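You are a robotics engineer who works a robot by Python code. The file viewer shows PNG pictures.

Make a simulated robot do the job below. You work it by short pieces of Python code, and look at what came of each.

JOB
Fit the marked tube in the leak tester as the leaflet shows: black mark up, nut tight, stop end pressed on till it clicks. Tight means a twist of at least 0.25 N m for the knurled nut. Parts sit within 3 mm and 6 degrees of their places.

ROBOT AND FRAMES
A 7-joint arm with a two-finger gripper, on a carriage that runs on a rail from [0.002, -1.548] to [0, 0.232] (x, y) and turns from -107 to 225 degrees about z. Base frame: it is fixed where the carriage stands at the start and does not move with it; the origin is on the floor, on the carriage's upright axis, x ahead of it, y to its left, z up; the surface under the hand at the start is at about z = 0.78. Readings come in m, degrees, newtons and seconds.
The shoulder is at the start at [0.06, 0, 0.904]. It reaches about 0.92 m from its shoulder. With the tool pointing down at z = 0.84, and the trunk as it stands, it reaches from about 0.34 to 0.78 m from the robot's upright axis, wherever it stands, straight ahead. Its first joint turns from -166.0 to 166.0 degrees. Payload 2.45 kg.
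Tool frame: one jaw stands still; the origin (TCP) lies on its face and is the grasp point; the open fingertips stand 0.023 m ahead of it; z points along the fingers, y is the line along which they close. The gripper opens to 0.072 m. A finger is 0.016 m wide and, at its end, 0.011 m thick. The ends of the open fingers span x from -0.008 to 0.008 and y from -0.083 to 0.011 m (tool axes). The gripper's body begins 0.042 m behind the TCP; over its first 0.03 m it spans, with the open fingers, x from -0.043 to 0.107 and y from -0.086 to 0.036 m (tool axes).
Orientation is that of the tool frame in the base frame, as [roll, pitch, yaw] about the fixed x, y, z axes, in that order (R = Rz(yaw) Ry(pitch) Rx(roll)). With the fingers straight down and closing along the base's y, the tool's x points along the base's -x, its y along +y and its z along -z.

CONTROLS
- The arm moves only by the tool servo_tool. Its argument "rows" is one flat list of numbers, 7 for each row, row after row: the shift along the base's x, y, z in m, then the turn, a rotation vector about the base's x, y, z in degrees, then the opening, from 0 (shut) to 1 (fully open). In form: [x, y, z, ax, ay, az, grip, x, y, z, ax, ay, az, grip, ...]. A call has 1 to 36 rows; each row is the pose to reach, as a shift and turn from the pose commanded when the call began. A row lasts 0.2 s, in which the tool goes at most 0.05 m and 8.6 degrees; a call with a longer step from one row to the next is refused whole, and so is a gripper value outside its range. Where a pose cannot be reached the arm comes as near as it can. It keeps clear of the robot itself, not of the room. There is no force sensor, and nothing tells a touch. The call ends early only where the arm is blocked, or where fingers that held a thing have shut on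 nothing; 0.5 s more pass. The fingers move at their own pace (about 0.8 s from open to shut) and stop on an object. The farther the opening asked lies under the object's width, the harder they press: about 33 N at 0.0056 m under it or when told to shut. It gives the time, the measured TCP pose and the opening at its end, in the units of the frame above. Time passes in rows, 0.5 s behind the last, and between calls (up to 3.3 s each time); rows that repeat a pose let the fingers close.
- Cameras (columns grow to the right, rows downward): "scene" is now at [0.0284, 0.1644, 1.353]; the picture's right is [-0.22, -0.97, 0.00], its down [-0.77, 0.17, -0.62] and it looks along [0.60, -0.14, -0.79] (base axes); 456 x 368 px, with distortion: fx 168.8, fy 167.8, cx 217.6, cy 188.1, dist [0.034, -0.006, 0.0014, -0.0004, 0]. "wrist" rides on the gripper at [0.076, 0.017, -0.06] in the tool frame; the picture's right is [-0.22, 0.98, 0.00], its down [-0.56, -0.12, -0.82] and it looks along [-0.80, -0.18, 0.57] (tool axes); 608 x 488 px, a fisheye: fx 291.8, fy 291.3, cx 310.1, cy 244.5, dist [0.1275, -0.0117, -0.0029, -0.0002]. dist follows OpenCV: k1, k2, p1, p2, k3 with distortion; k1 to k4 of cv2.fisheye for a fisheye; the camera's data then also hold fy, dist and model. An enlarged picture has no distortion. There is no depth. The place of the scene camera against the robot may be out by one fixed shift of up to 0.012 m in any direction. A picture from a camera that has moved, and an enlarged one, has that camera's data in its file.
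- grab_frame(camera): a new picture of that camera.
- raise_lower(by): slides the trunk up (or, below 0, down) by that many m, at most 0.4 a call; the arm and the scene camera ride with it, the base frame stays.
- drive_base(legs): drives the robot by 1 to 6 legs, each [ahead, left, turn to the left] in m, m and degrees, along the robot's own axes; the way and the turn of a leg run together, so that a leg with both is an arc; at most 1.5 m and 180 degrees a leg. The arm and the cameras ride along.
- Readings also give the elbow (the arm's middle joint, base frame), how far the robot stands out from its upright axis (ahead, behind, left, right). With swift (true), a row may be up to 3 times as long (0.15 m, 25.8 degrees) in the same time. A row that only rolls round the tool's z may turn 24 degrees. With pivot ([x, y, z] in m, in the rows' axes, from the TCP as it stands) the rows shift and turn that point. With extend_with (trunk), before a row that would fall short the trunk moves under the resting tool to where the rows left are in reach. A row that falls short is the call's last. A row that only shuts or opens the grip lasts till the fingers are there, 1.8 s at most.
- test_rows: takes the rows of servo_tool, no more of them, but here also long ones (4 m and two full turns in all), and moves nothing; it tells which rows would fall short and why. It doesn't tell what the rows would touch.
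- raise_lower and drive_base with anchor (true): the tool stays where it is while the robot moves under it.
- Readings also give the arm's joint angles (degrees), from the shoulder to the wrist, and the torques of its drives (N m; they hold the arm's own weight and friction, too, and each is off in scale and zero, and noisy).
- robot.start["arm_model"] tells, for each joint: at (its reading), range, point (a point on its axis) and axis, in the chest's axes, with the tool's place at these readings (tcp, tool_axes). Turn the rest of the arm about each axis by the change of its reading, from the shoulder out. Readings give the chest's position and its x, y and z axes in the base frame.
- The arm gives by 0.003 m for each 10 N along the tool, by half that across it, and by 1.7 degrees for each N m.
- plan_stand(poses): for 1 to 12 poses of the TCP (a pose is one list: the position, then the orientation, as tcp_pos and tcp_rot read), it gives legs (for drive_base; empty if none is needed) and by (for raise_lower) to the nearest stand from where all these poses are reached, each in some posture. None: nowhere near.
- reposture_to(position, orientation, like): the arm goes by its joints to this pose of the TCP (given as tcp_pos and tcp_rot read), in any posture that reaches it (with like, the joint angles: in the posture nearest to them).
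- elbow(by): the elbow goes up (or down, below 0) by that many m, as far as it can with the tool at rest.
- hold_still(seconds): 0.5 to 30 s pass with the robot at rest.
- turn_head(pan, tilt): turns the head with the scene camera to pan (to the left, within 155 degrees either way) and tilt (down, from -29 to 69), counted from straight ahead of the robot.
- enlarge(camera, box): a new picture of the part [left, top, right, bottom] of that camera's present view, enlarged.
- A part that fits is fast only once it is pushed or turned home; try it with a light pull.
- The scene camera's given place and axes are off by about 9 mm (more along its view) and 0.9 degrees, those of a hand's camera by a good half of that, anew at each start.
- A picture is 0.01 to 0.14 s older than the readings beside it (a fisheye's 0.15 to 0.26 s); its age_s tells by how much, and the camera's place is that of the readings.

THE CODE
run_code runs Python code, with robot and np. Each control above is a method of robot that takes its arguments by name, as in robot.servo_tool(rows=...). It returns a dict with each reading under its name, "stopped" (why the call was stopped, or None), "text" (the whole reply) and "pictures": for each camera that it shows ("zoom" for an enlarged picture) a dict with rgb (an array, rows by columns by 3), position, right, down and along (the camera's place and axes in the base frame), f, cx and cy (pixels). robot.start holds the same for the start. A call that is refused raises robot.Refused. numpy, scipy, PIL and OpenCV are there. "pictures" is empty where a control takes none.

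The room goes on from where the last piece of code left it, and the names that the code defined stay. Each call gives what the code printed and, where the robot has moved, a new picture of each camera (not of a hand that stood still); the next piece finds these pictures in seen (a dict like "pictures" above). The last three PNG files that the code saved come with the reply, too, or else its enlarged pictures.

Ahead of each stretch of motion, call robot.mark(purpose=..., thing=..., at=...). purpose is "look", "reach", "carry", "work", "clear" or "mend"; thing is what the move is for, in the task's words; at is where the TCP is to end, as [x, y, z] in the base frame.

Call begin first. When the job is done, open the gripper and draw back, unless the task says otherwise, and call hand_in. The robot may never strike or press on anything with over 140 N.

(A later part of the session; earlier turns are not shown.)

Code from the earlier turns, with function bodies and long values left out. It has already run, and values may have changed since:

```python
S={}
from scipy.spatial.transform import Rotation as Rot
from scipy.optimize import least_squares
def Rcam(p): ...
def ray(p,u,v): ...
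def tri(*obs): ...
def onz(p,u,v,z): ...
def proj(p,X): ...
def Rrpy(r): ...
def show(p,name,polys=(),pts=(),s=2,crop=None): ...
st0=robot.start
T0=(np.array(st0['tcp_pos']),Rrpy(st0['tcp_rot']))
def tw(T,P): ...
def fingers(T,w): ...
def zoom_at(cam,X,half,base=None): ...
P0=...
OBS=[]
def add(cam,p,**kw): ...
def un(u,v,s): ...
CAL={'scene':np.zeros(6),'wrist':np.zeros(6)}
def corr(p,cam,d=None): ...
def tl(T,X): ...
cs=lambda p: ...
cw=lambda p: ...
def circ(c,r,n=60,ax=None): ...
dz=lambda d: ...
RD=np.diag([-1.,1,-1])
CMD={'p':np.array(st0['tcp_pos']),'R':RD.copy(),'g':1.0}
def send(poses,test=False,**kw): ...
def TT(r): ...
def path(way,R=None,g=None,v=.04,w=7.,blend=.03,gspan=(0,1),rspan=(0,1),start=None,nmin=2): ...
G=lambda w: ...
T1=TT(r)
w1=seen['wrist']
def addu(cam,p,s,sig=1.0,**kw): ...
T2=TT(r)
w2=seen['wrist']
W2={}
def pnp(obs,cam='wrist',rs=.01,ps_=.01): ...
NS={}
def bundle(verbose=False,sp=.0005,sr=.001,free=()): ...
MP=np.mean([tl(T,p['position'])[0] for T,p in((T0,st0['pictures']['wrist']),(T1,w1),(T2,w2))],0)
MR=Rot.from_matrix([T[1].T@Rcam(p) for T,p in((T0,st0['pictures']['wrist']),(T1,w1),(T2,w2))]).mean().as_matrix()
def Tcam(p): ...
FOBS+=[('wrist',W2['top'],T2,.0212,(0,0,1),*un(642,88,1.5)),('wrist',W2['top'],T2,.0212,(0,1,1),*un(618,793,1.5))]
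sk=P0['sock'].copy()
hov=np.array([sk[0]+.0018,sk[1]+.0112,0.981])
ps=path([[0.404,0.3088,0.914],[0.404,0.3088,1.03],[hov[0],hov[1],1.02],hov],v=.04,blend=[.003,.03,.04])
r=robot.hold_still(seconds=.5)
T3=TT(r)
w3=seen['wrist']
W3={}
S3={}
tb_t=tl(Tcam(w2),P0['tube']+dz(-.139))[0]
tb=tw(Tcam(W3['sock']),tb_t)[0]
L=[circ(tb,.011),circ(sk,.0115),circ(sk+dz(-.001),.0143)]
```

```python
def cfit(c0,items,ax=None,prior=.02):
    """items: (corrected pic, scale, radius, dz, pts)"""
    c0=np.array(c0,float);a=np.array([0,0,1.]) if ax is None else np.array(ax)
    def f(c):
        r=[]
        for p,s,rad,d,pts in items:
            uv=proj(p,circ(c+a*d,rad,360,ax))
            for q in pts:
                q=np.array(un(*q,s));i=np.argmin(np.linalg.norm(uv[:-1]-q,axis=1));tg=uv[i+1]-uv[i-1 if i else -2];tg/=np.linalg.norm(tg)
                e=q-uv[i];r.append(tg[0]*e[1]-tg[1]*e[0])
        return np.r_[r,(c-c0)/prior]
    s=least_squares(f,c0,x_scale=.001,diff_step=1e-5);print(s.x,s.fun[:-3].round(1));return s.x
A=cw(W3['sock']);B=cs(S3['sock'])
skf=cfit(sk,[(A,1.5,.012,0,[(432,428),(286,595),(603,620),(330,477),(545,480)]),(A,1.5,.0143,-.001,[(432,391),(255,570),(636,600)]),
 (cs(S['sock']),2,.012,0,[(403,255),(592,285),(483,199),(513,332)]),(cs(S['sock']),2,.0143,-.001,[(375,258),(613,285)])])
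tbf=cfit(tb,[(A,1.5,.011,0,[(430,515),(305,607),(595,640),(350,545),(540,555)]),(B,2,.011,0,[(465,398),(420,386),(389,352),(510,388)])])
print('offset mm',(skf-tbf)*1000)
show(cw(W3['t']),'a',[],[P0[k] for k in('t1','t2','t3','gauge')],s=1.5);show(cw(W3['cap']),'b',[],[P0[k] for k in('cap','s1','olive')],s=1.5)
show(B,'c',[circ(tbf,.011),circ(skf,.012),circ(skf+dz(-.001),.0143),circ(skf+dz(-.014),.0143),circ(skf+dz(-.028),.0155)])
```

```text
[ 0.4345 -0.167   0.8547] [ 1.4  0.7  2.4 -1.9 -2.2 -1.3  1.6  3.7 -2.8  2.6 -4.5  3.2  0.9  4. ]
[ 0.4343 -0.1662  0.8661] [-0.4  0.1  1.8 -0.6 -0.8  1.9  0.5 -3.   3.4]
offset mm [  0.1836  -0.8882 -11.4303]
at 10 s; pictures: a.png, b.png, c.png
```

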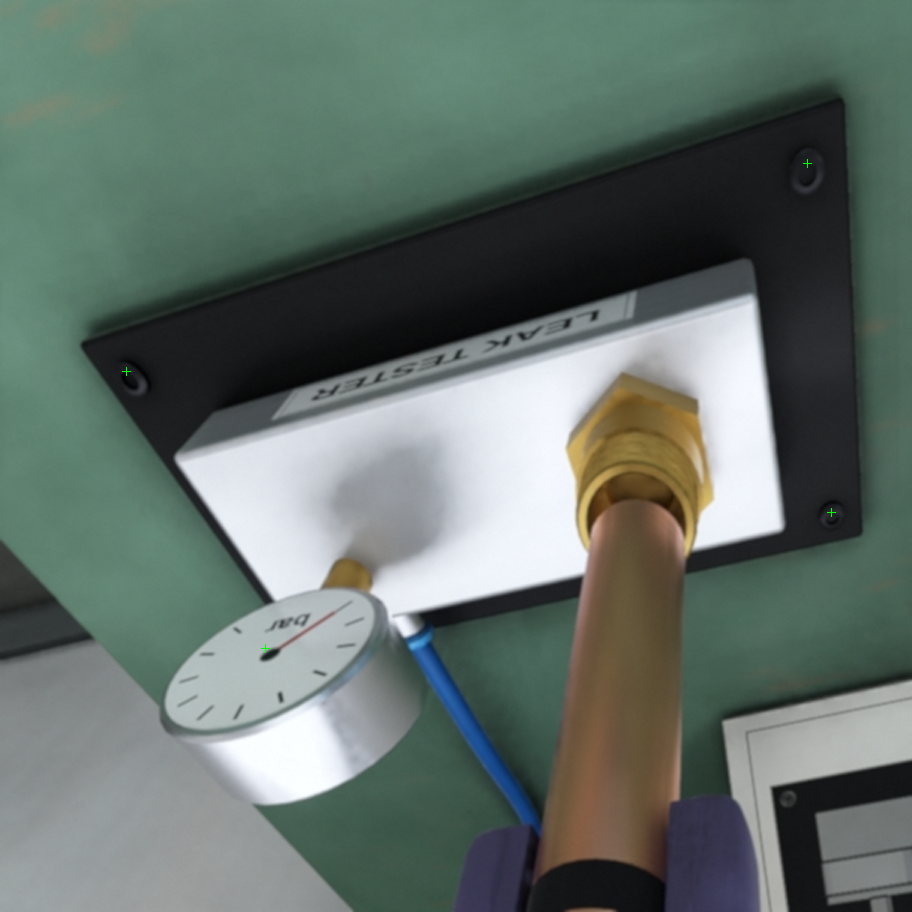

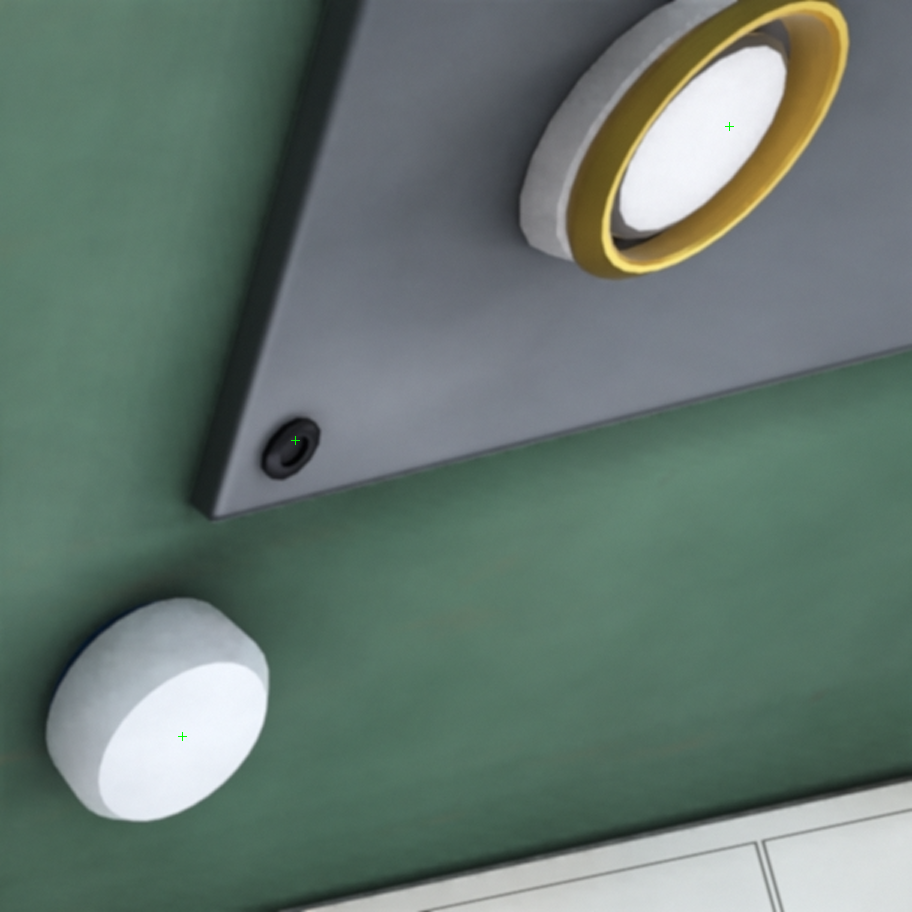

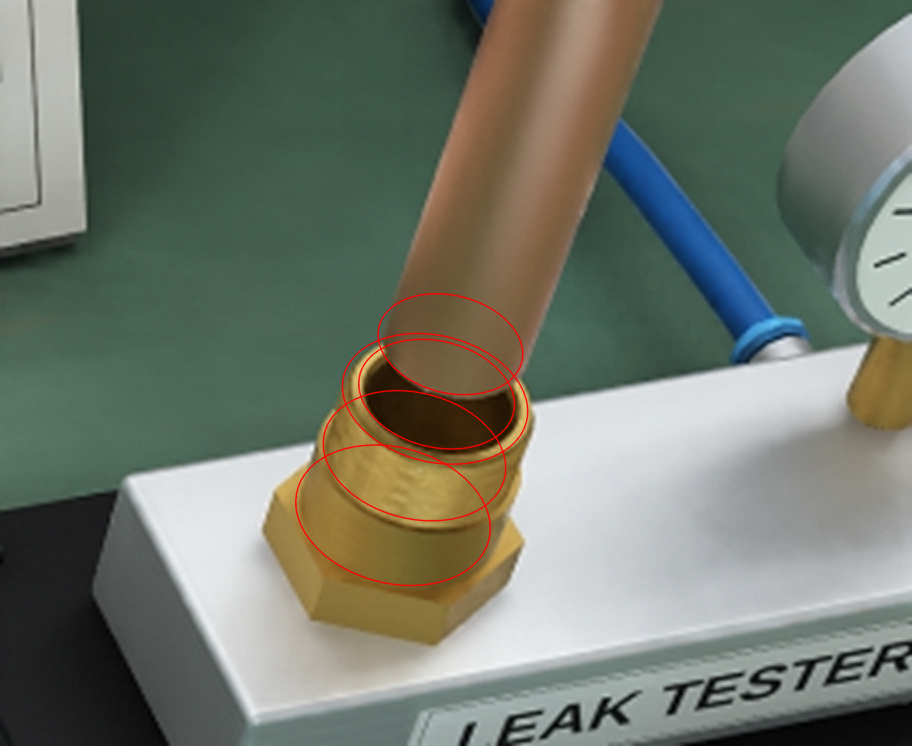

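```python
addu('wrist',W3['t'],1.5,t1=(832,515),t2=(807,173),t3=(133,379),gauge=(269,655))
addu('wrist',W3['cap'],1.5,sig=2,cap=(183,741),s1=(294,451),olive=(724,140))
addu('wrist',W3['sock'],1.5,sig=2,sock=(444.5,596))
p=CMD['p']+[.0001,-.0008,0]
robot.mark(purpose='carry',thing='marked tube',at=[float(p[0]),float(p[1]),float(p[2]-.033)])
ps=[(p+dz(-d),RD,0.) for d in(.004,.008,.011,.014,.018,.023,.028,.031,.033)]
r=send(ps)
S4=robot.enlarge(camera='scene',box=[258,154,292,183])['pictures']['zoom']
```

```text
t 12.1 stopped None tcp [0.4347, -0.1567, 0.9492] err mm [ 0.7 -0.8  1.2] rot err [ 0.2 -0.1 -0.1] w 0.0212
   q [30.8, 12.3, 9.3, 114.1, -19.3, 62.8, -37.2] tau [0.61, -11.53, -0.55, -5.35, -0.39, -0.39, 0.0] chest [-0.0008, 0.0002, 0.9051]
at 12 s; pictures: scene, wrist, 041_zoom.png
```

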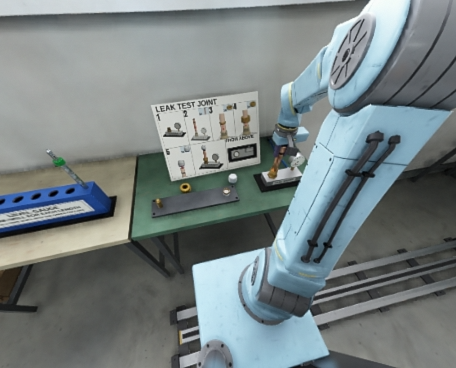

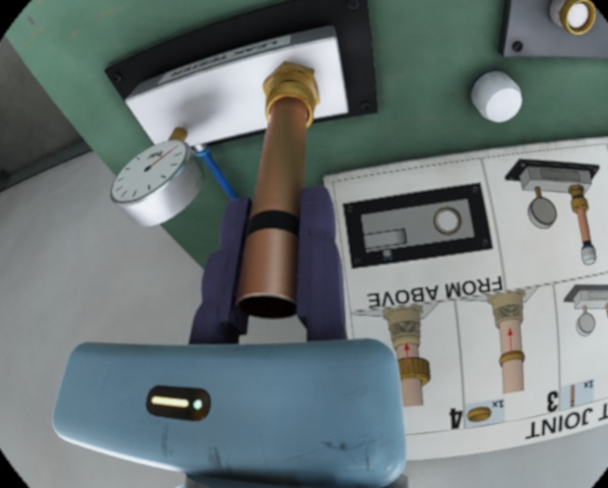

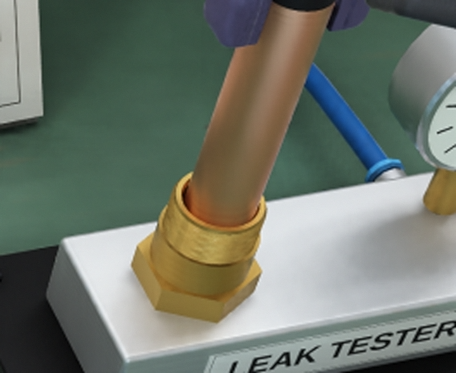

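```python
p=CMD['p'].copy()
robot.mark(purpose='work',thing='marked tube',at=[float(p[0]),float(p[1]),float(p[2]-.004)])
r=send([(p+dz(-d),RD,0.) for d in(.002,.004)])
```

```text
t 12.6 stopped None tcp [0.4347, -0.1565, 0.9492] err mm [ 0.7 -0.6  5.2] rot err [ 0.1 -0.1 -0.1] w 0.0212
   q [30.7, 12.3, 9.3, 114.2, -19.4, 62.8, -37.0] tau [-0.69, -8.32, -0.32, -2.86, -0.27, -0.37, 0.04] chest [-0.0011, 0.0002, 0.9051]
at 13 s; pictures: scene, wrist
```

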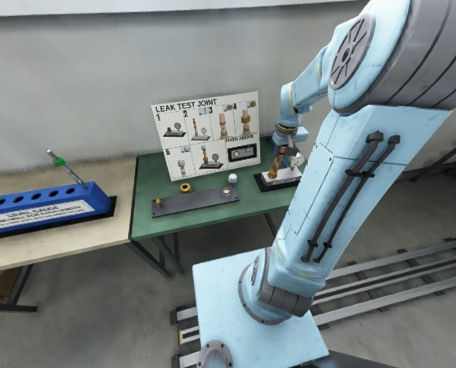

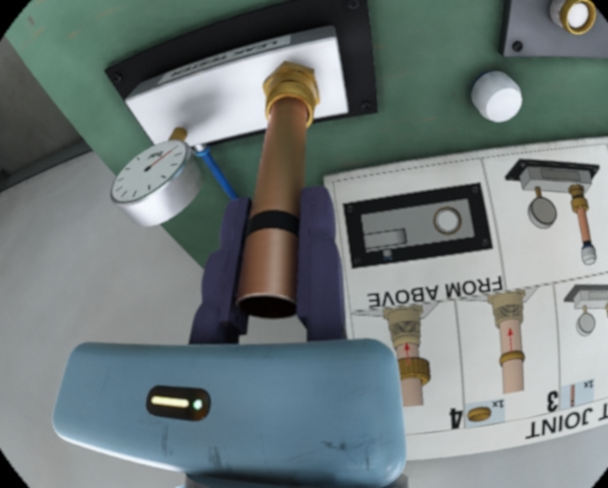

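```python
T4=TT(r)
FOBS+=[('scene',S3['hand'],T3,.0212,(0,0,1),*un(316,636,2)),('scene',S3['hand'],T3,.0212,(1,0,1),*un(381,625,2))]
bundle(free=(2,))
S4h=robot.enlarge(camera='scene',box=[268,112,322,156])['pictures']['zoom']
from scipy.spatial import ConvexHull
import itertools
SG=np.array(list(itertools.product((-1,1),repeat=3)))
def boxpts(x): return x[:3]+(SG*x[3:6])@MR.T
def boxlines(P): return [P[[i,j]] for i in range(8) for j in range(i) if np.abs(SG[i]-SG[j]).sum()==2]
sil=[(cs(S3['hand']),T3,2,[(434,535),(465,487),(525,497),(557,555),(498,598),(438,585),(428,555),(441,508),(565,528),(548,585)]),
     (cs(S['grip']),T0,1,[(246,235),(274,200),(315,195),(330,229),(298,263),(257,264)])]
def f(x):
    r=[]
    for p,T,s,pts in sil:
        h=ConvexHull(proj(p,tw(T,boxpts(x))))
        for q in pts: r.append((h.equations@np.r_[un(*q,s),1]).max())
    return np.r_[r,(x-x0)/.02]
x0=np.array([.09,.02,-.067,.017,.017,.012]);s=least_squares(f,x0,x_scale=.001,diff_step=1e-4);CB=boxpts(s.x);print(s.x,s.fun.round(1));print(CB)
PALM=np.array([0,-.027,-.058])+SG*[.02,.054,.016]
def hand(T): return [tw(T,l) for l in boxlines(CB)+boxlines(PALM)+[circ([0,0,-.08],.04),circ([0,0,-.094],.04)]]
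show(cs(S['grip']),'a',hand(T0));show(cs(S4h),'b',hand(T4))
```

```text
cost 31.1 scene [ 0.0123  0.0104 -0.0007] [-0.3432 -0.5872  0.1807] wrist [ 0.0028 -0.0027 -0.0116] [ 0.294  -0.2649 -0.4555] sd [0.0003 0.0005 0.0008] [0.1186 0.0816 0.0583] finger [ 0.0075  0.023   0.0076 -0.0313  0.0006]
{'cap': [0.4736, -0.0091, 0.8119], 'gauge': [0.4347, -0.2616, 0.8751], 'nut': [0.4707, 0.1961, 0.8008], 'olive': [0.4029, 0.0378, 0.8138], 's1': [0.4332, 0.0027, 0.7952], 's2': [0.3734, 0.0025, 0.7952], 's3': [0.433, 0.3217, 0.7952], 's4': [0.3732, 0.3217, 0.7952], 'sock': [0.4332, -0.1668, 0.8555], 't1': [0.4731, -0.117, 0.791], 't2': [0.3934, -0.1169, 0.791], 't3': [0.3934, -0.3063, 0.791], 'tube': [0.4026, 0.2968, 0.9324]}
0 ('scene', 0.03, 0.16, 1.35) [-0. -0. -0.] [0. 0. 0.]
1 ('wrist', 0.256, -0.136, 1.224) [ 0.33 -0.21  0.02] [-0.02 -0.03 -0.01]
2 ('wrist', 0.328, 0.327, 1.049) [ 0.42 -2.34  5.84] [-0.05  0.05  0.02]
3 ('wrist', 0.328, 0.326, 0.965) [0.07 0.29 0.02] [ 0.03 -0.    0.07]
4 ('wrist', 0.359, -0.138, 1.04) [-0.58  0.12 -0.07] [-0.03  0.03 -0.05]
TN [[0.3, 0.2, 0.1], [0.1, -0.6, -0.0], [0.1, -0.0, 0.1]]
[ 0.0883  0.0207 -0.0735  0.0106  0.0118  0.0099] [ 1.   3.3 -1.9 -0.7 -0.4 -3.8  2.8 -0.9  1.5 -3.2  0.9  0.1 -1.2  1.8  1.7 -1.3 -0.1  0.  -0.3 -0.3 -0.3 -0.1]
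[[ 0.1052  0.0136 -0.0695]
 [ 0.0893  0.01   -0.0581]
 [ 0.092   0.0106 -0.0889]
 [ 0.076   0.0071 -0.0775]
 [ 0.1006  0.0343 -0.0695]
 [ 0.0846  0.0307 -0.0581]
 [ 0.0873  0.0313 -0.0889]
 [ 0.0714  0.0277 -0.0775]]
at 13 s; pictures: a.png, b.png
```

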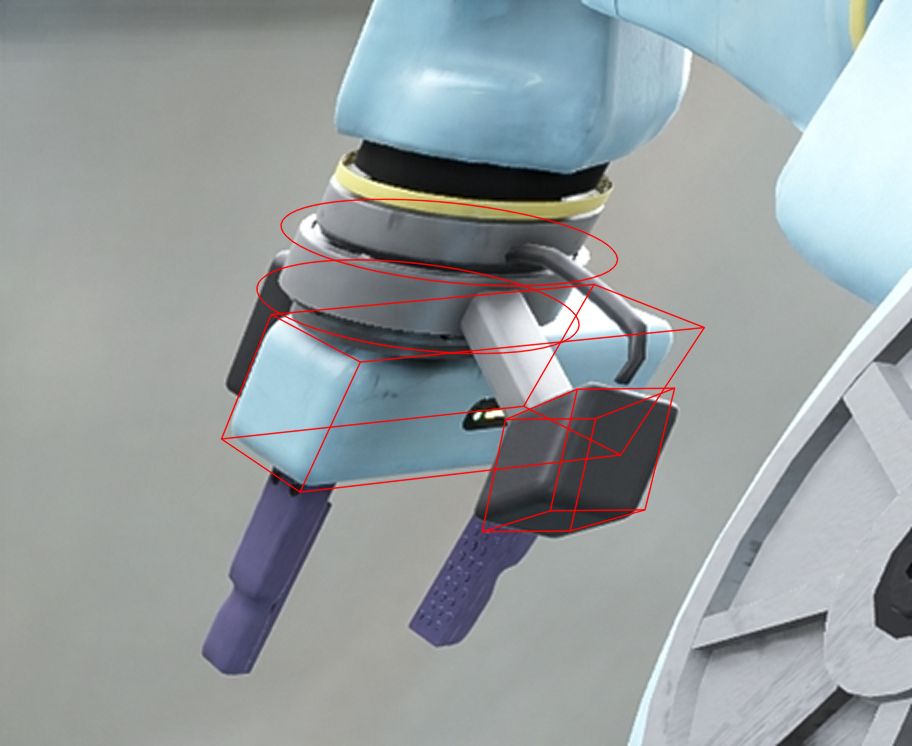

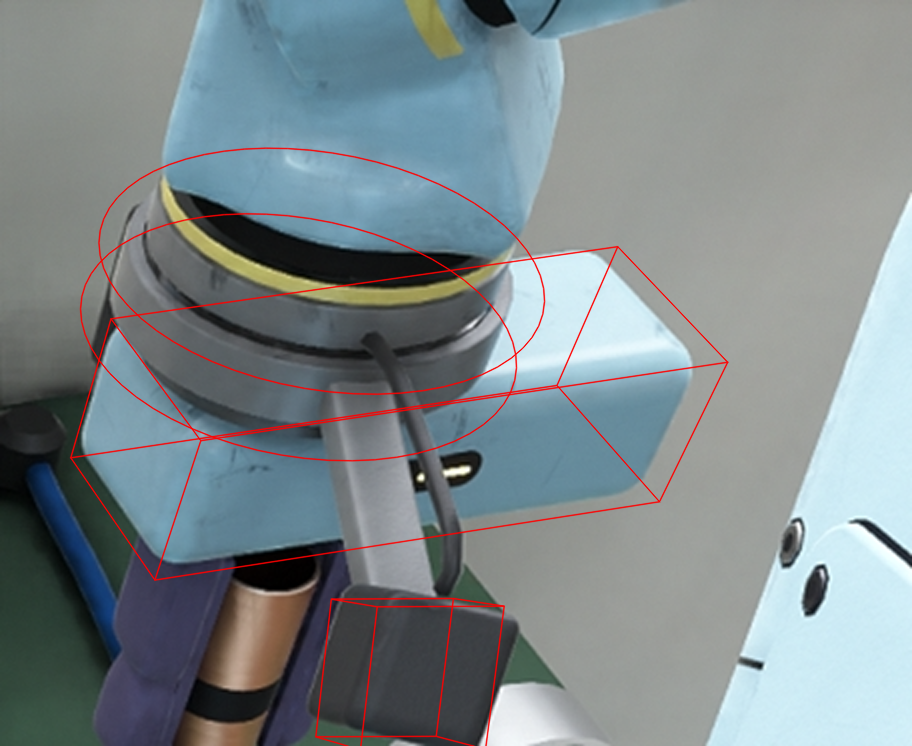

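```python
CMD['p']=CMD['p']+[.0008,-.0005,.0002]   # book-keeping only: align my record of the aim with the readings
def tri_tool(*obs):
    A=np.zeros((3,3));b=np.zeros(3)
    for p,T,u,v in obs:
        o,d=ray(p,u,v);o=tl(T,o)[0];d=d@T[1];M=np.eye(3)-np.outer(d,d);A+=M;b+=M@o
    return np.linalg.solve(A,b)
print('cable',tri_tool((cs(S['grip']),T0,*un(637,325,2)),(cs(S4h),T4,*un(453,525,2))))
def Rg(phi,a):
    f,a=np.radians([phi,a]);z=np.array([-np.sin(a)*np.cos(f),-np.sin(a)*np.sin(f),-np.cos(a)]);x=np.array([-np.cos(a)*np.cos(f),-np.cos(a)*np.sin(f),np.sin(a)])
    return np.c_[x,np.cross(z,x),z]
def boxsurf(lo,hi,h=.003):
    g=[np.linspace(a,b,max(2,int((b-a)/h)+1)) for a,b in zip(lo,hi)];P=np.stack(np.meshgrid(*g,indexing='ij'),-1)
    m=np.ones(P.shape[:3],bool);m[1:-1,1:-1,1:-1]=False;return P[m]
HP={'palm':boxsurf([-.02,-.081,-.074],[.02,.027,-.042]),'dark':boxsurf([-.043,-.02,-.085],[-.02,.02,-.044]),
 'cam':boxsurf([-.013]*3,[.013]*3)@MR.T+[.0883,.0207,-.0735],
 'brk':np.vstack([boxsurf([-.007]*3,[.007]*3,.007)+c for c in np.linspace([.035,.008,-.087],[.085,.02,-.075],8)]),
 'flange':np.vstack([circ([0,0,z],.037) for z in np.linspace(-.078,-.115,8)]),
 'wrist':np.vstack([circ([0,0,z],.055) for z in np.linspace(-.125,-.22,10)]),
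 'ff':boxsurf([-.008,0,-.042],[.008,.013,.023],.002)}
MF=boxsurf([-.008,-.013,-.042],[.008,0,.023],.002)
def dcyl(P,c,rad,z0,z1):
    a=np.hypot(P[:,0]-c[0],P[:,1]-c[1])-rad;b=np.maximum(z0-P[:,2],P[:,2]-z1)
    return np.hypot(np.maximum(a,0),np.maximum(b,0))+np.minimum(np.maximum(a,b),0)
def dbox(P,lo,hi):
    q=np.maximum(np.array(lo)-P,P-np.array(hi));return np.linalg.norm(np.maximum(q,0),axis=1)+np.minimum(q.max(1),0)
ZT=.7832;SK=P0['sock'].copy()
def dleaf(P):
    o=np.array([.535,-.172,ZT]);u=np.array([.141,0,.262]);Lh=np.linalg.norm(u);u/=Lh;n=np.array([u[2],0,-u[0]])
    Q=(P-o)@np.c_[n,[0,1,0],u];return dbox(Q,[0,0,0],[.1,.425,Lh])
OBST={'tube':lambda P:dcyl(P,SK,.011,.83,.975),'body':lambda P:np.minimum(dcyl(P,SK,.0155,.8,.8555),dcyl(P,SK,.021,.8,.828)),
 'block':lambda P:dbox(P,[.405,-.29,.78],[.46,-.132,.82]),'gauge':lambda P:dbox(P,[.432,-.29,.82],[.458,-.234,.903]),'leaf':dleaf,
 'table':lambda P:dbox(P,[.305,-.42,.7],[.8,.42,ZT]),'plate':lambda P:dbox(P,[.365,-.006,.7],[.441,.33,.7935]),
 'cap':lambda P:dcyl(P,P0['cap'],.018,.78,.812),'olive':lambda P:dcyl(P,P0['olive'],.014,.78,.814),'nut':lambda P:dcyl(P,P0['nut'],.021,.78,.801),
 'peg':lambda P:dcyl(P,P0['tube'],.011,.78,.84)}
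def clear(ps,skip=(),sub=3,start=True):
    seq=([(CMD['p'],CMD['R'],CMD['g'])] if start else [ps[0]])+list(ps);best={}
    for i in range(len(seq)-1):
        for u in np.linspace(0,1,sub+1)[1:]:
            a,b=seq[i],seq[i+1];p=a[0]+(b[0]-a[0])*u;R=Rot.from_rotvec(Rot.from_matrix(b[1]@a[1].T).as_rotvec()*u).as_matrix()@a[1];w=max(HELD[0],.072*(a[2]+(b[2]-a[2])*u))
            for hn,Q in list(HP.items())+[('mf',MF-[0,w,0])]:
                P=tw((p,R),Q)
                for on,fn in OBST.items():
                    if on in skip: continue
                    d=fn(P).min()
                    if on not in best or d<best[on][0]:best[on]=(d,hn,i)
    print({k:(round(float(v[0])*1000,1),v[1],v[2]) for k,v in best.items() if v[0]<.04})
HELD=[0.]
AM=robot.start['arm_model']
def fk(q,chest=np.array([-.0006,0,.9052])):
    R=np.eye(3);t=np.zeros(3);ax=[];pt=[]
    for i in range(7):
        a=np.array(AM['axis'][i]);a/=np.linalg.norm(a);c=np.array(AM['point'][i]);ax.append(R@a);pt.append(R@c+t+chest)
        Ri=Rot.from_rotvec(a*np.radians(q[i]-AM['at'][i])).as_matrix();t=t+R@(c-Ri@c);R=R@Ri
    return R@AM['tcp']+t+chest,R@np.array(AM['tool_axes']).T,np.array(ax),np.array(pt)
def ik(p,R,q):
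    q=np.array(q,float)
    for _ in range(30):
        P,Rr,ax,pt=fk(q);e=np.r_[p-P,Rot.from_matrix(R@Rr.T).as_rotvec()]
        J=np.r_[np.cross(ax,P-pt).T,ax.T];q+=np.degrees(J.T@np.linalg.solve(J@J.T+1e-5*np.eye(6),e))*.6
    return q
def qpath(ps,q):
    out=[]
    for p,R,g in ps: q=ik(p,R,q);out.append(q)
    return np.array(out)
OL=P0['olive']+dz(-.0045);go=np.array([-.0015,-.014,.0175]);RO=Rg(0,40)
pO=OL-RO@go
p=CMD['p'].copy();p1=p+[0,.0005,.005];p2=p+[0,.003,.008]
ps=[(p1,RD,0.),(p1,RD,G(.042))]+path([p2,[p2[0],p2[1],1.03],[pO[0],pO[1]-.04,.97],pO+[0,.006,.032]],R=RO,g=G(.044),blend=[.003,.025,.08],rspan=(.25,.95),start=(p1,RD,G(.042)))
HELD[0]=.022;clear(ps[3:],start=False);print(len(ps),send(ps,test=True)['text']);Q=qpath(ps,r['joint angles']);print(Q[-1])
HELD[0]=.028;pB=SK+dz(.005)-RO@go;clear([(pB,RO,0)],start=False);clear([(pO,RO,G(.044))],start=False)
q=ik(pB+dz(.13),RO,Q[-1]);print(q);q=ik(pB,RO,q);print(q)
gn=np.array([0,-.021,.016])
for ph in range(0,221,20):
    R=Rg(ph,40);pp=SK+dz(-.002)-R@gn;q=ik(pp,R,q);print(ph,q.round(0),end=' ');clear([(pp,R,G(.056))],start=False)
```

```text
cable [ 0.0802  0.0169 -0.0976]
{'tube': (2.3, 'ff', 0), 'plate': (39.4, 'ff', 9), 'olive': (19.9, 'ff', 9)}
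13 every row is in reach
[  7.2261  33.2172  19.1703 110.7839 -29.6028  91.8386 -13.2813]
{'tube': (3.0, 'ff', 0), 'body': (-1.5, 'ff', 0), 'block': (32.2, 'ff', 0), 'gauge': (11.1, 'palm', 0), 'leaf': (25.7, 'wrist', 0)}
{'leaf': (28.1, 'wrist', 0), 'table': (17.7, 'ff', 0), 'plate': (7.4, 'ff', 0), 'cap': (29.0, 'dark', 0), 'olive': (0.0, 'ff', 0)}
[ 25.8415  26.9271  12.8848  89.466  -61.284  130.403  -57.9325]
[ 26.6641  35.9894  14.0013  99.2993 -48.5896 103.7537 -37.7769]
0 [ 26.  37.  14. 100. -48. 102. -36.] {'tube': (10.0, 'ff', 0), 'body': (5.5, 'ff', 0), 'block': (23.0, 'ff', 0), 'gauge': (8.4, 'palm', 0), 'leaf': (21.3, 'wrist', 0)}
20 [ 24.  34.  16. 106. -56.  97. -43.] {'tube': (10.0, 'ff', 0), 'body': (5.5, 'ff', 0), 'block': (23.0, 'ff', 0), 'gauge': (18.5, 'mf', 0), 'leaf': (35.3, 'wrist', 0)}
40 [ 22.  31.  18. 113. -63.  89. -48.] {'tube': (10.0, 'ff', 0), 'body': (5.5, 'ff', 0), 'block': (23.0, 'ff', 0), 'gauge': (23.6, 'mf', 0)}
60 [ 22.  27.  20. 121. -71.  78. -51.] {'tube': (10.0, 'ff', 0), 'body': (5.5, 'ff', 0), 'block': (23.0, 'ff', 0), 'gauge': (35.9, 'mf', 0)}
80 [ 23.  23.  21. 129. -80.  67. -53.] {'tube': (10.0, 'ff', 0), 'body': (5.5, 'ff', 0), 'block': (23.0, 'ff', 0)}
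100 [ 26.  19.  21. 137. -93.  53. -53.] {'tube': (10.0, 'ff', 0), 'body': (5.5, 'ff', 0), 'block': (23.0, 'ff', 0)}
120 [  31.   15.   20.  143. -111.   40.  -49.] {'tube': (10.0, 'ff', 0), 'body': (5.5, 'ff', 0), 'block': (23.0, 'ff', 0)}
140 [  40.   14.   22.  146. -141.   28.  -37.] {'tube': (10.0, 'ff', 0), 'body': (5.5, 'ff', 0), 'block': (23.0, 'ff', 0), 'gauge': (36.6, 'ff', 0)}
160 [  60.   16.   34.  145. -178.   21.  -23.] {'tube': (10.0, 'ff', 0), 'body': (5.5, 'ff', 0), 'block': (23.0, 'ff', 0), 'gauge': (31.7, 'ff', 0)}
180 [  83.   24.   54.  141. -205.   11.  -16.] {'tube': (10.0, 'ff', 0), 'body': (5.5, 'ff', 0), 'block': (23.0, 'ff', 0), 'gauge': (29.4, 'palm', 0)}
200 [  95.   40.   72.  134. -216.   -9.  -19.] {'tube': (10.0, 'ff', 0), 'body': (5.5, 'ff', 0), 'block': (23.0, 'ff', 0), 'gauge': (15.5, 'palm', 0)}
220 [  97.   57.   82.  126. -212.  -34.  -27.] {'tube': (10.0, 'ff', 0), 'body': (5.5, 'ff', 0), 'block': (23.0, 'ff', 0), 'gauge': (2.9, 'palm', 0)}
at 13 s; pictures: scene, wrist
```

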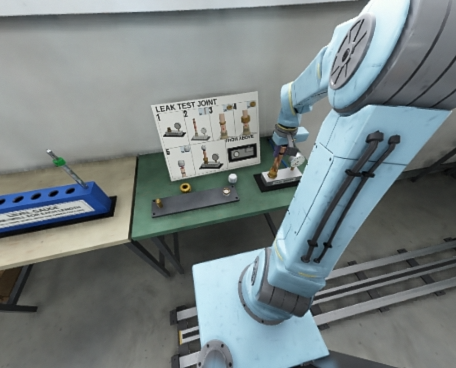

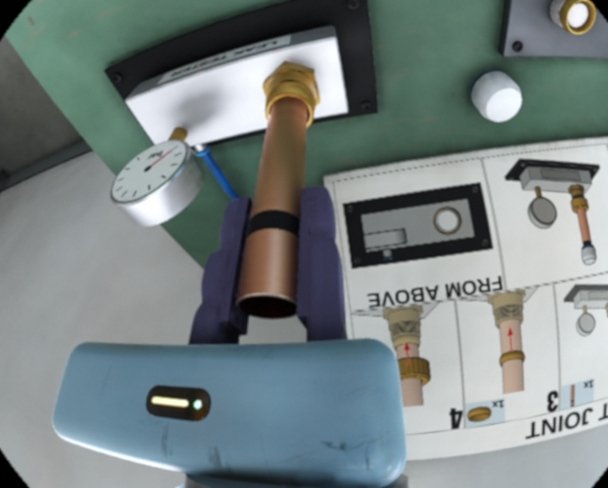

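```python
RO=Rg(35,40);pO=OL-RO@go
p=CMD['p'].copy();p1=p+[0,0,.005];p2=p+[0,.003,.009]
preO=pO+RO[:,1]*.006+dz(.026)
a_=[(p1,RD,0.),(p1,RD,G(.040))]
b_=path([p2,[p2[0],p2[1],1.025],[preO[0],preO[1]-.02,.95],preO],R=RO,g=G(.042),v=.035,blend=[.003,.02,.08],rspan=(.22,.95),start=a_[-1])
ps=a_+b_
HELD[0]=.022;clear(ps[2:],start=False);print(len(ps),send(ps,test=True)['text'])
print([round(float(np.degrees(Rot.from_matrix(ps[i+1][1]@ps[i][1].T).magnitude())),1) for i in range(len(ps)-1)])
robot.mark(purpose='clear',thing='marked tube',at=[float(a) for a in p1])
r=send(a_);HELD[0]=0
robot.mark(purpose='reach',thing='brass ring (olive)',at=[float(a) for a in pO])
r=send(b_)
r=robot.hold_still(seconds=.5);print(r['tcp_pos'],r['tcp_rot'],CMD['p'])
```

```text
{'tube': (2.3, 'ff', 0), 'plate': (33.4, 'ff', 12), 'cap': (38.1, 'mf', 12), 'olive': (14.3, 'ff', 12)}
15 every row is in reach
[0.0, 0.0, 0.0, 0.0, 3.8, 6.6, 6.6, 6.6, 6.6, 6.6, 6.6, 6.6, 3.0, 0.0]
t 13.3 stopped None tcp [0.4352, -0.1566, 0.9489] err mm [ 0.4 -0.2 -0.3] rot err [-0.2  0.1 -0.1] w 0.0402
   q [30.7, 12.3, 9.3, 114.3, -19.4, 62.6, -36.9] tau [0.09, -15.31, 0.18, -6.71, -0.1, -0.22, 0.03] chest [-0.0006, -0.0, 0.9048]
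t 16.3 stopped None tcp [0.3998, 0.0579, 0.8504] err mm [ 0.1 -2.1  0.7] rot err [ 0.01  0.13 -0.16] w 0.0431
   q [0.4, 32.1, 21.6, 115.2, -46.9, 90.9, -27.4] tau [-0.51, -19.66, 1.24, -4.59, -0.17, 0.57, 0.08] chest [-0.0005, -0.0, 0.9049]
[0.3999, 0.0579, 0.8509] [180.0, -40.0, -145.1] [0.3997 0.06   0.8497]
at 17 s; pictures: scene, wrist
```

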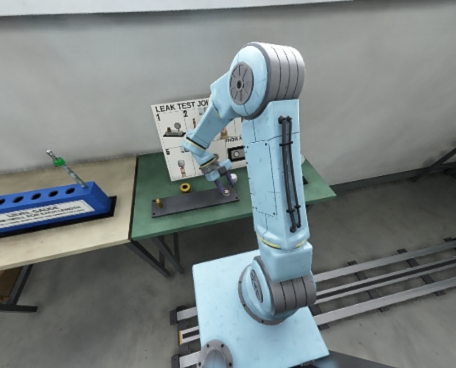

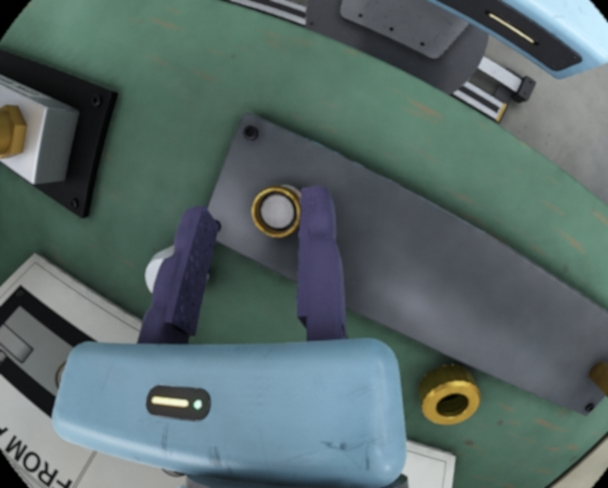

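```python
T5=TT(r);w5=seen['wrist'];print(Tcam(w5)[0],T5[0])
W5={}
W5['o']=robot.enlarge(camera='wrist',box=[200,112,335,250])['pictures']['zoom']
W5['n']=robot.enlarge(camera='wrist',box=[405,350,495,435])['pictures']['zoom']
W5['t']=robot.enlarge(camera='wrist',box=[30,80,130,220])['pictures']['zoom']
show(cw(W5['o']),'a',[circ(P0['olive'],.0118),circ(OL,.014)],[P0[k] for k in('olive','s1','s2')],s=1.5)
show(cw(W5['n']),'b',[circ(P0['nut'],.0118)],[P0['nut']],s=1.5)
show(cw(W5['t']),'c',[],[P0[k] for k in('t1','t2')],s=1.5)
```

```text
[0.4012 0.0585 0.85  ] [0.3999 0.0579 0.8509]
at 17 s; pictures: a.png, b.png, c.png
```

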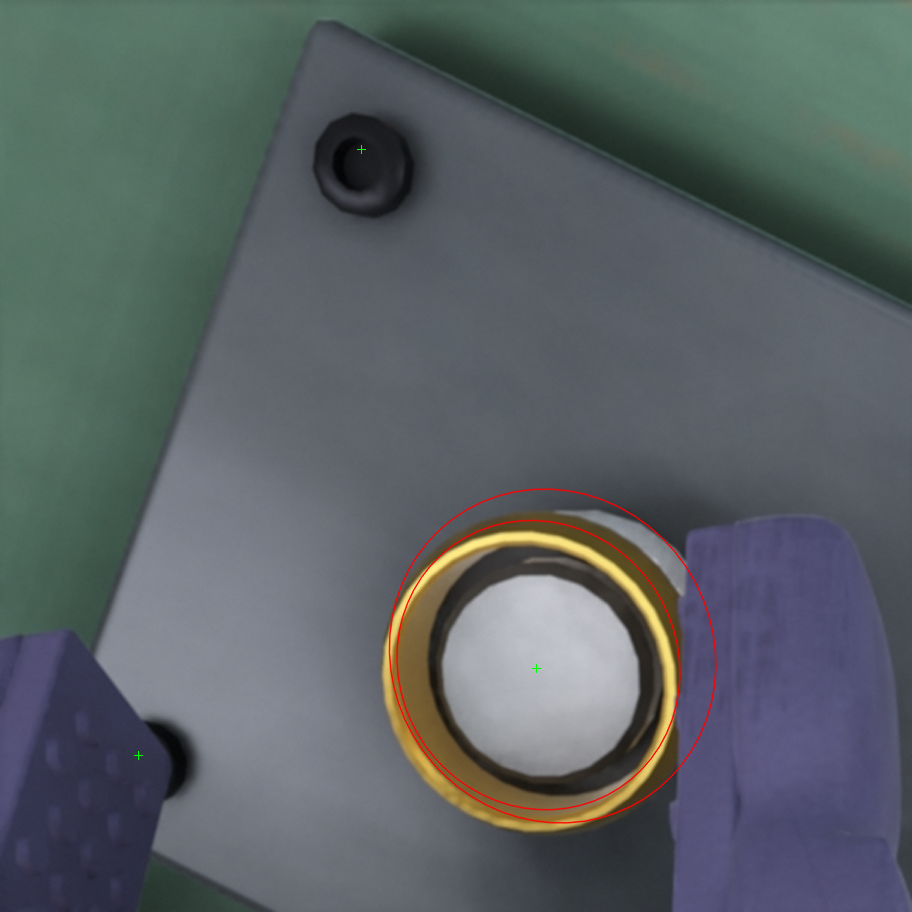

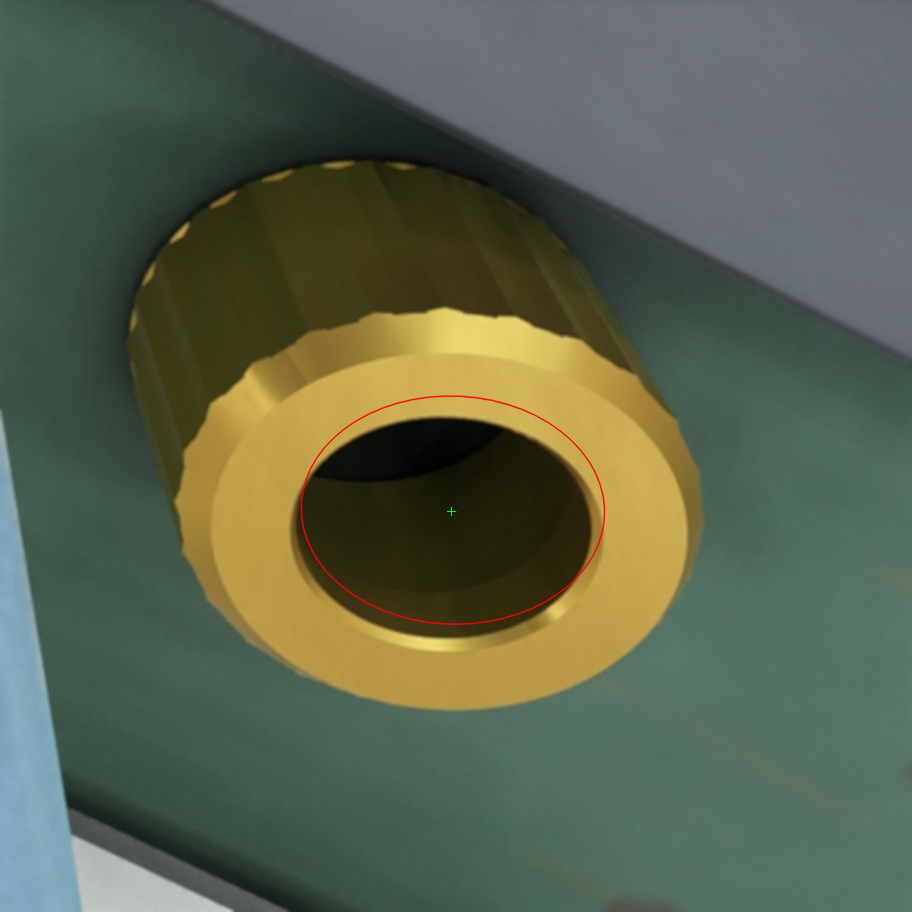

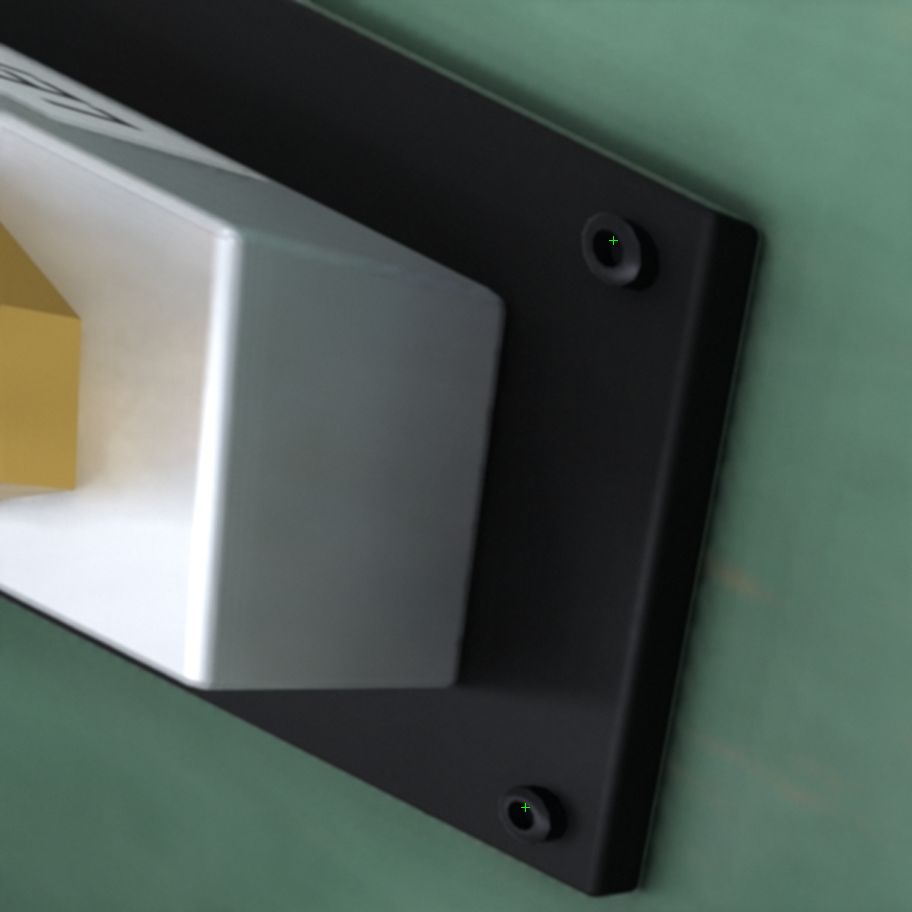

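```python
n0=len(OBS)
addu('wrist',W5['o'],1.5,sig=1.5,olive=(531,680),s2=(359,165))
addu('wrist',W5['n'],1.5,sig=2,nut=(447,534))
addu('wrist',W5['t'],1.5,sig=1.5,t1=(524,814),t2=(611,249))
bundle(free=(2,))
def Ttrue(p,d):
    """tool pose implied by the camera pose corrected with the per-view offset d"""
    a=corr(p,'wrist');b=corr(p,'wrist',CAL['wrist']+d);T=Tcam(p);D=Rot.from_matrix(Rcam(b)@Rcam(a).T).as_matrix()
    return (b['position']+D@(T[0]-a['position']),D@T[1])
for i,p in((3,w2),(4,w3),(5,w5)): print(Ttrue(p,NS[i])[0])
print(T2[0],T3[0],T5[0])
Tt=Ttrue(w5,NS[5]);OL=P0['olive']+dz(-.0045);print(tl(Tt,OL),CMD['p'])
```

```text
cost 35.5 scene [ 0.0123  0.0107 -0.    ] [-0.3094 -0.579   0.2271] wrist [ 0.0028 -0.0028 -0.0109] [ 0.3252 -0.3141 -0.4478] sd [0.0003 0.0004 0.0007] [0.0893 0.0684 0.057 ] finger [ 0.0074  0.0232  0.0075 -0.0309  0.0005]
{'cap': [0.4741, -0.0094, 0.8114], 'gauge': [0.4351, -0.2619, 0.8745], 'nut': [0.4714, 0.1959, 0.8004], 'olive': [0.4034, 0.0375, 0.8133], 's1': [0.4338, 0.0024, 0.7946], 's2': [0.374, 0.0024, 0.7946], 's3': [0.4339, 0.3216, 0.7946], 's4': [0.374, 0.3216, 0.7946], 'sock': [0.4336, -0.167, 0.855], 't1': [0.4735, -0.1172, 0.7904], 't2': [0.3939, -0.1172, 0.7904], 't3': [0.3937, -0.3065, 0.7904], 'tube': [0.4034, 0.2966, 0.9319]}
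0 ('scene', 0.03, 0.16, 1.35) [-0. -0. -0.] [0. 0. 0.]
1 ('wrist', 0.256, -0.136, 1.224) [ 0.43 -0.16  0.11] [-0.01 -0.05 -0.01]
2 ('wrist', 0.328, 0.327, 1.049) [ 0.52 -2.34  5.96] [-0.01 -0.03  0.02]
3 ('wrist', 0.328, 0.326, 0.965) [0.4  0.38 0.18] [ 0.05 -0.02  0.07]
4 ('wrist', 0.359, -0.138, 1.04) [-0.49  0.12 -0.05] [-0.02  0.02 -0.04]
5 ('wrist', 0.374, 0.061, 0.944) [-0.57 -0.09 -0.29] [-0.04  0.04  0.03]
TN [[0.2, 0.3, -0.0], [0.3, -0.9, 0.1], [0.0, -0.0, 0.0]]
[0.4053 0.3091 0.9071]
[ 0.4349 -0.1549  0.9815]
[0.4006 0.0584 0.8497]
[0.4051 0.308  0.9065] [ 0.4346 -0.156   0.9813] [0.3999 0.0579 0.8509]
[[-0.019  -0.0188  0.0375]] [0.3997 0.06   0.8497]
at 17 s; pictures: none, as the robot has not moved
```

```python
CMD['p']=CMD['p']+(Tt[0]-CMD['p'])*.8
go=np.array([-.0012,-.0138,.0178]);pO=OL-RO@go
robot.mark(purpose='reach',thing='brass ring (olive)',at=[float(a) for a in pO])
ps=path([pO+RO[:,1]*.004+dz(.001),pO],v=.014,blend=.006,g=G(.037))+[(pO,RO,0.)]
r=send(ps)
w=robot.enlarge(camera='wrist',box=[200,150,345,275])['pictures']['zoom'];s_=robot.enlarge(camera='scene',box=[210,176,244,204])['pictures']['zoom']
L=[circ(P0['olive'],.0118),circ(OL,.014)]
show(cw(w),'a',L,s=1.5);show(cs(s_),'b',L)
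```

```text
t 18.7 stopped None tcp [0.4053, 0.0559, 0.8218] err mm [ 1.2  1.  -1.4] rot err [-0.06 -0.04 -0.04] w 0.026
   q [1.2, 35.6, 22.1, 115.3, -47.5, 87.3, -24.2] tau [-0.93, -20.13, 1.94, -3.67, 0.16, 0.61, 0.14] chest [-0.0006, -0.0001, 0.9053]
at 19 s; pictures: scene, wrist, a.png, b.png
```

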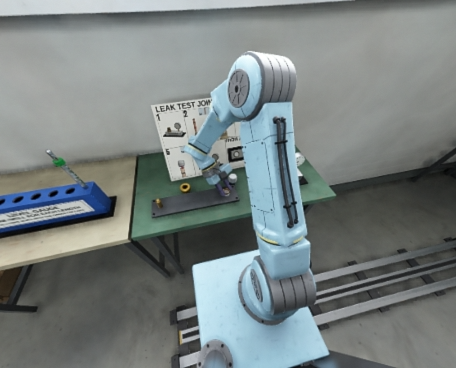

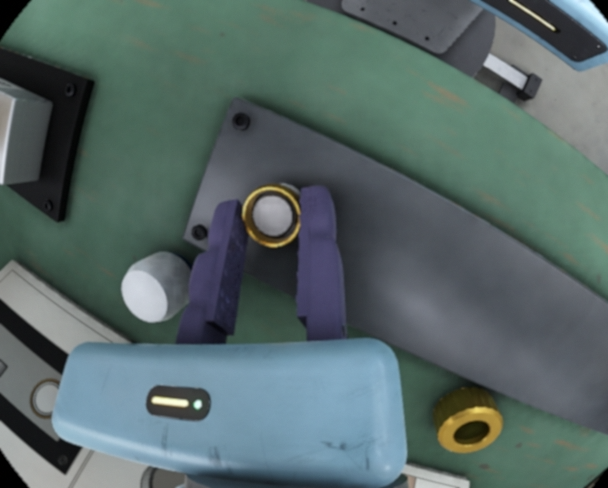

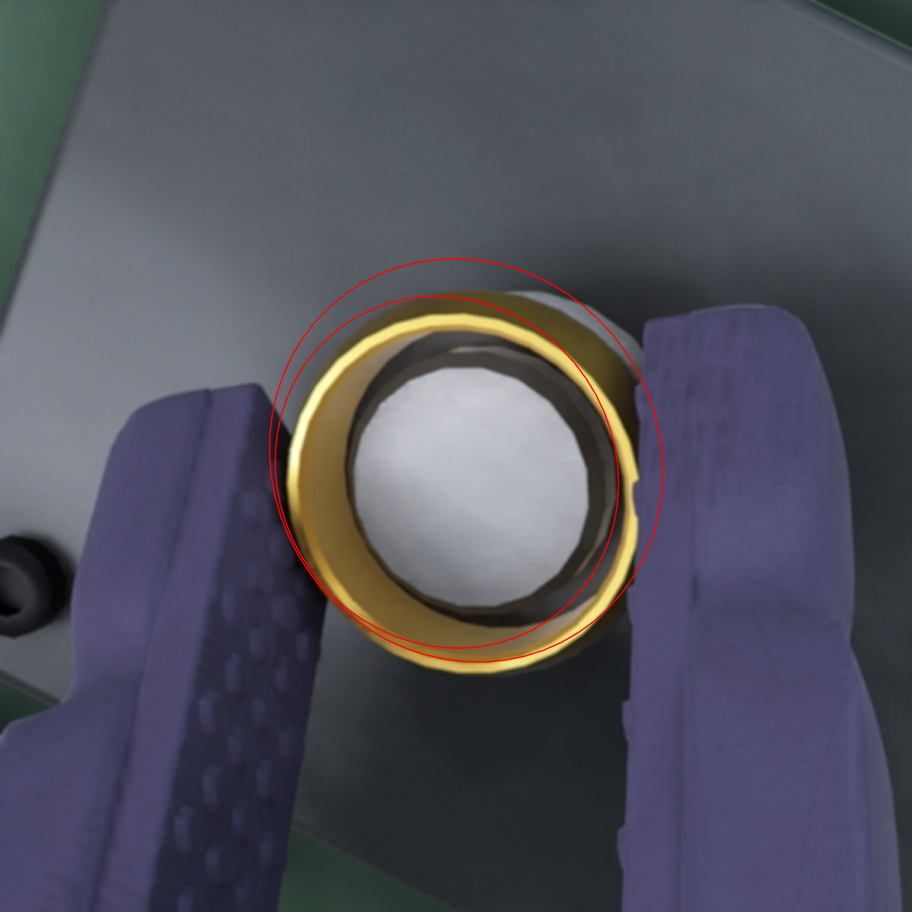

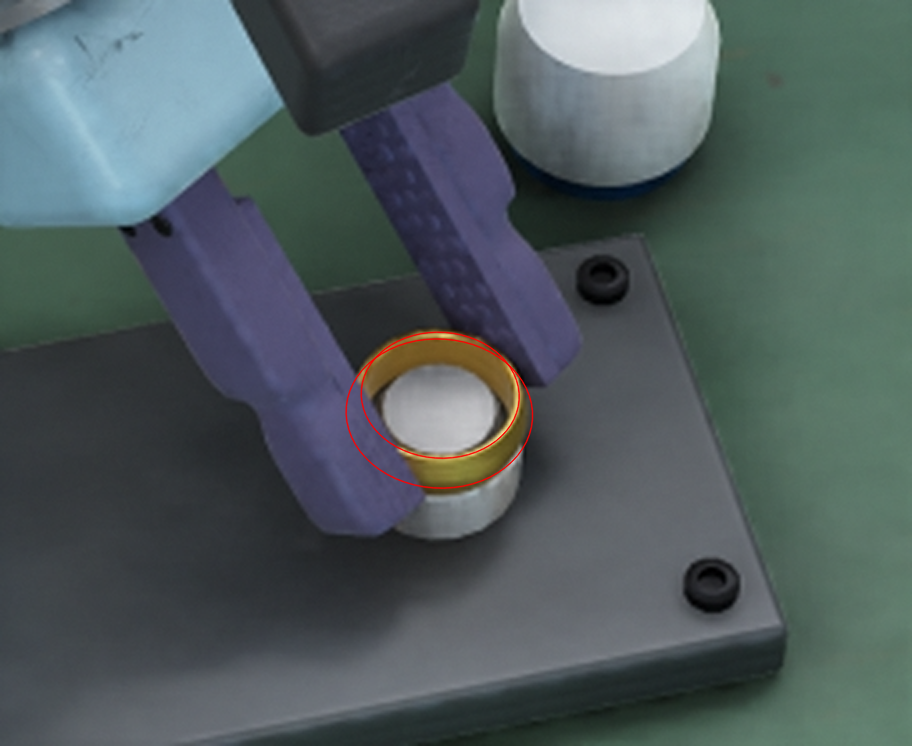

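```python
W6,S6,T6=w,s_,TT(r)
HELD[0]=.026;SK=P0['sock'].copy()
go2=tl((.5*(T6[0]+CMD['p']),RO),OL)[0];go2[1]=-.013;print(go2)
TOP=np.array([SK[0],SK[1],.974])
hov=TOP+dz(.016)-RO@go2
p=CMD['p'].copy()
ps=path([p+dz(.05),[hov[0]-.012,hov[1]+.07,hov[2]+.02],hov+dz(.015),hov],v=.035,blend=[.03,.05,.02])
clear(ps[1:],skip=('olive',),start=False);print(len(ps),send(ps,test=True)['text'])
robot.mark(purpose='carry',thing='brass ring (olive)',at=[float(a) for a in SK+dz(.008)-RO@go2])
r=send(ps)
r=robot.hold_still(seconds=.5);print(r['tcp_pos'],r['tcp_rot'],CMD['p'])
T7=TT(r)
W7=robot.enlarge(camera='wrist',box=[225,165,325,260])['pictures']['zoom'];S7=zoom_at('scene',TOP+dz(.02),14)
oc=tw(T7,go2)[0]
L=[circ(oc+dz(.0045),.012),circ(TOP,.011)]
show(cw(W7),'a',L,s=1.5);show(cs(S7),'b',L)
```

```text
[-0.0002 -0.013   0.0178]
{'tube': (6.4, 'mf', 10), 'plate': (39.4, 'ff', 0)}
12 every row is in reach
t 21.5 stopped None tcp [0.4337, -0.149, 1.0019] err mm [-1.7  0.9 -1.8] rot err [-0.06  0.08 -0.2 ] w 0.026
   q [17.9, 20.6, 10.5, 99.9, -66.0, 112.6, -71.3] tau [-0.49, -18.67, 0.47, -6.36, -0.53, 0.02, 0.16] chest [-0.0006, -0.0, 0.9053]
[0.4338, -0.1486, 1.0021] [179.9, -39.9, -145.2] [ 0.4354 -0.1499  1.0037]
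at 22 s; pictures: scene, wrist, a.png, b.png
```

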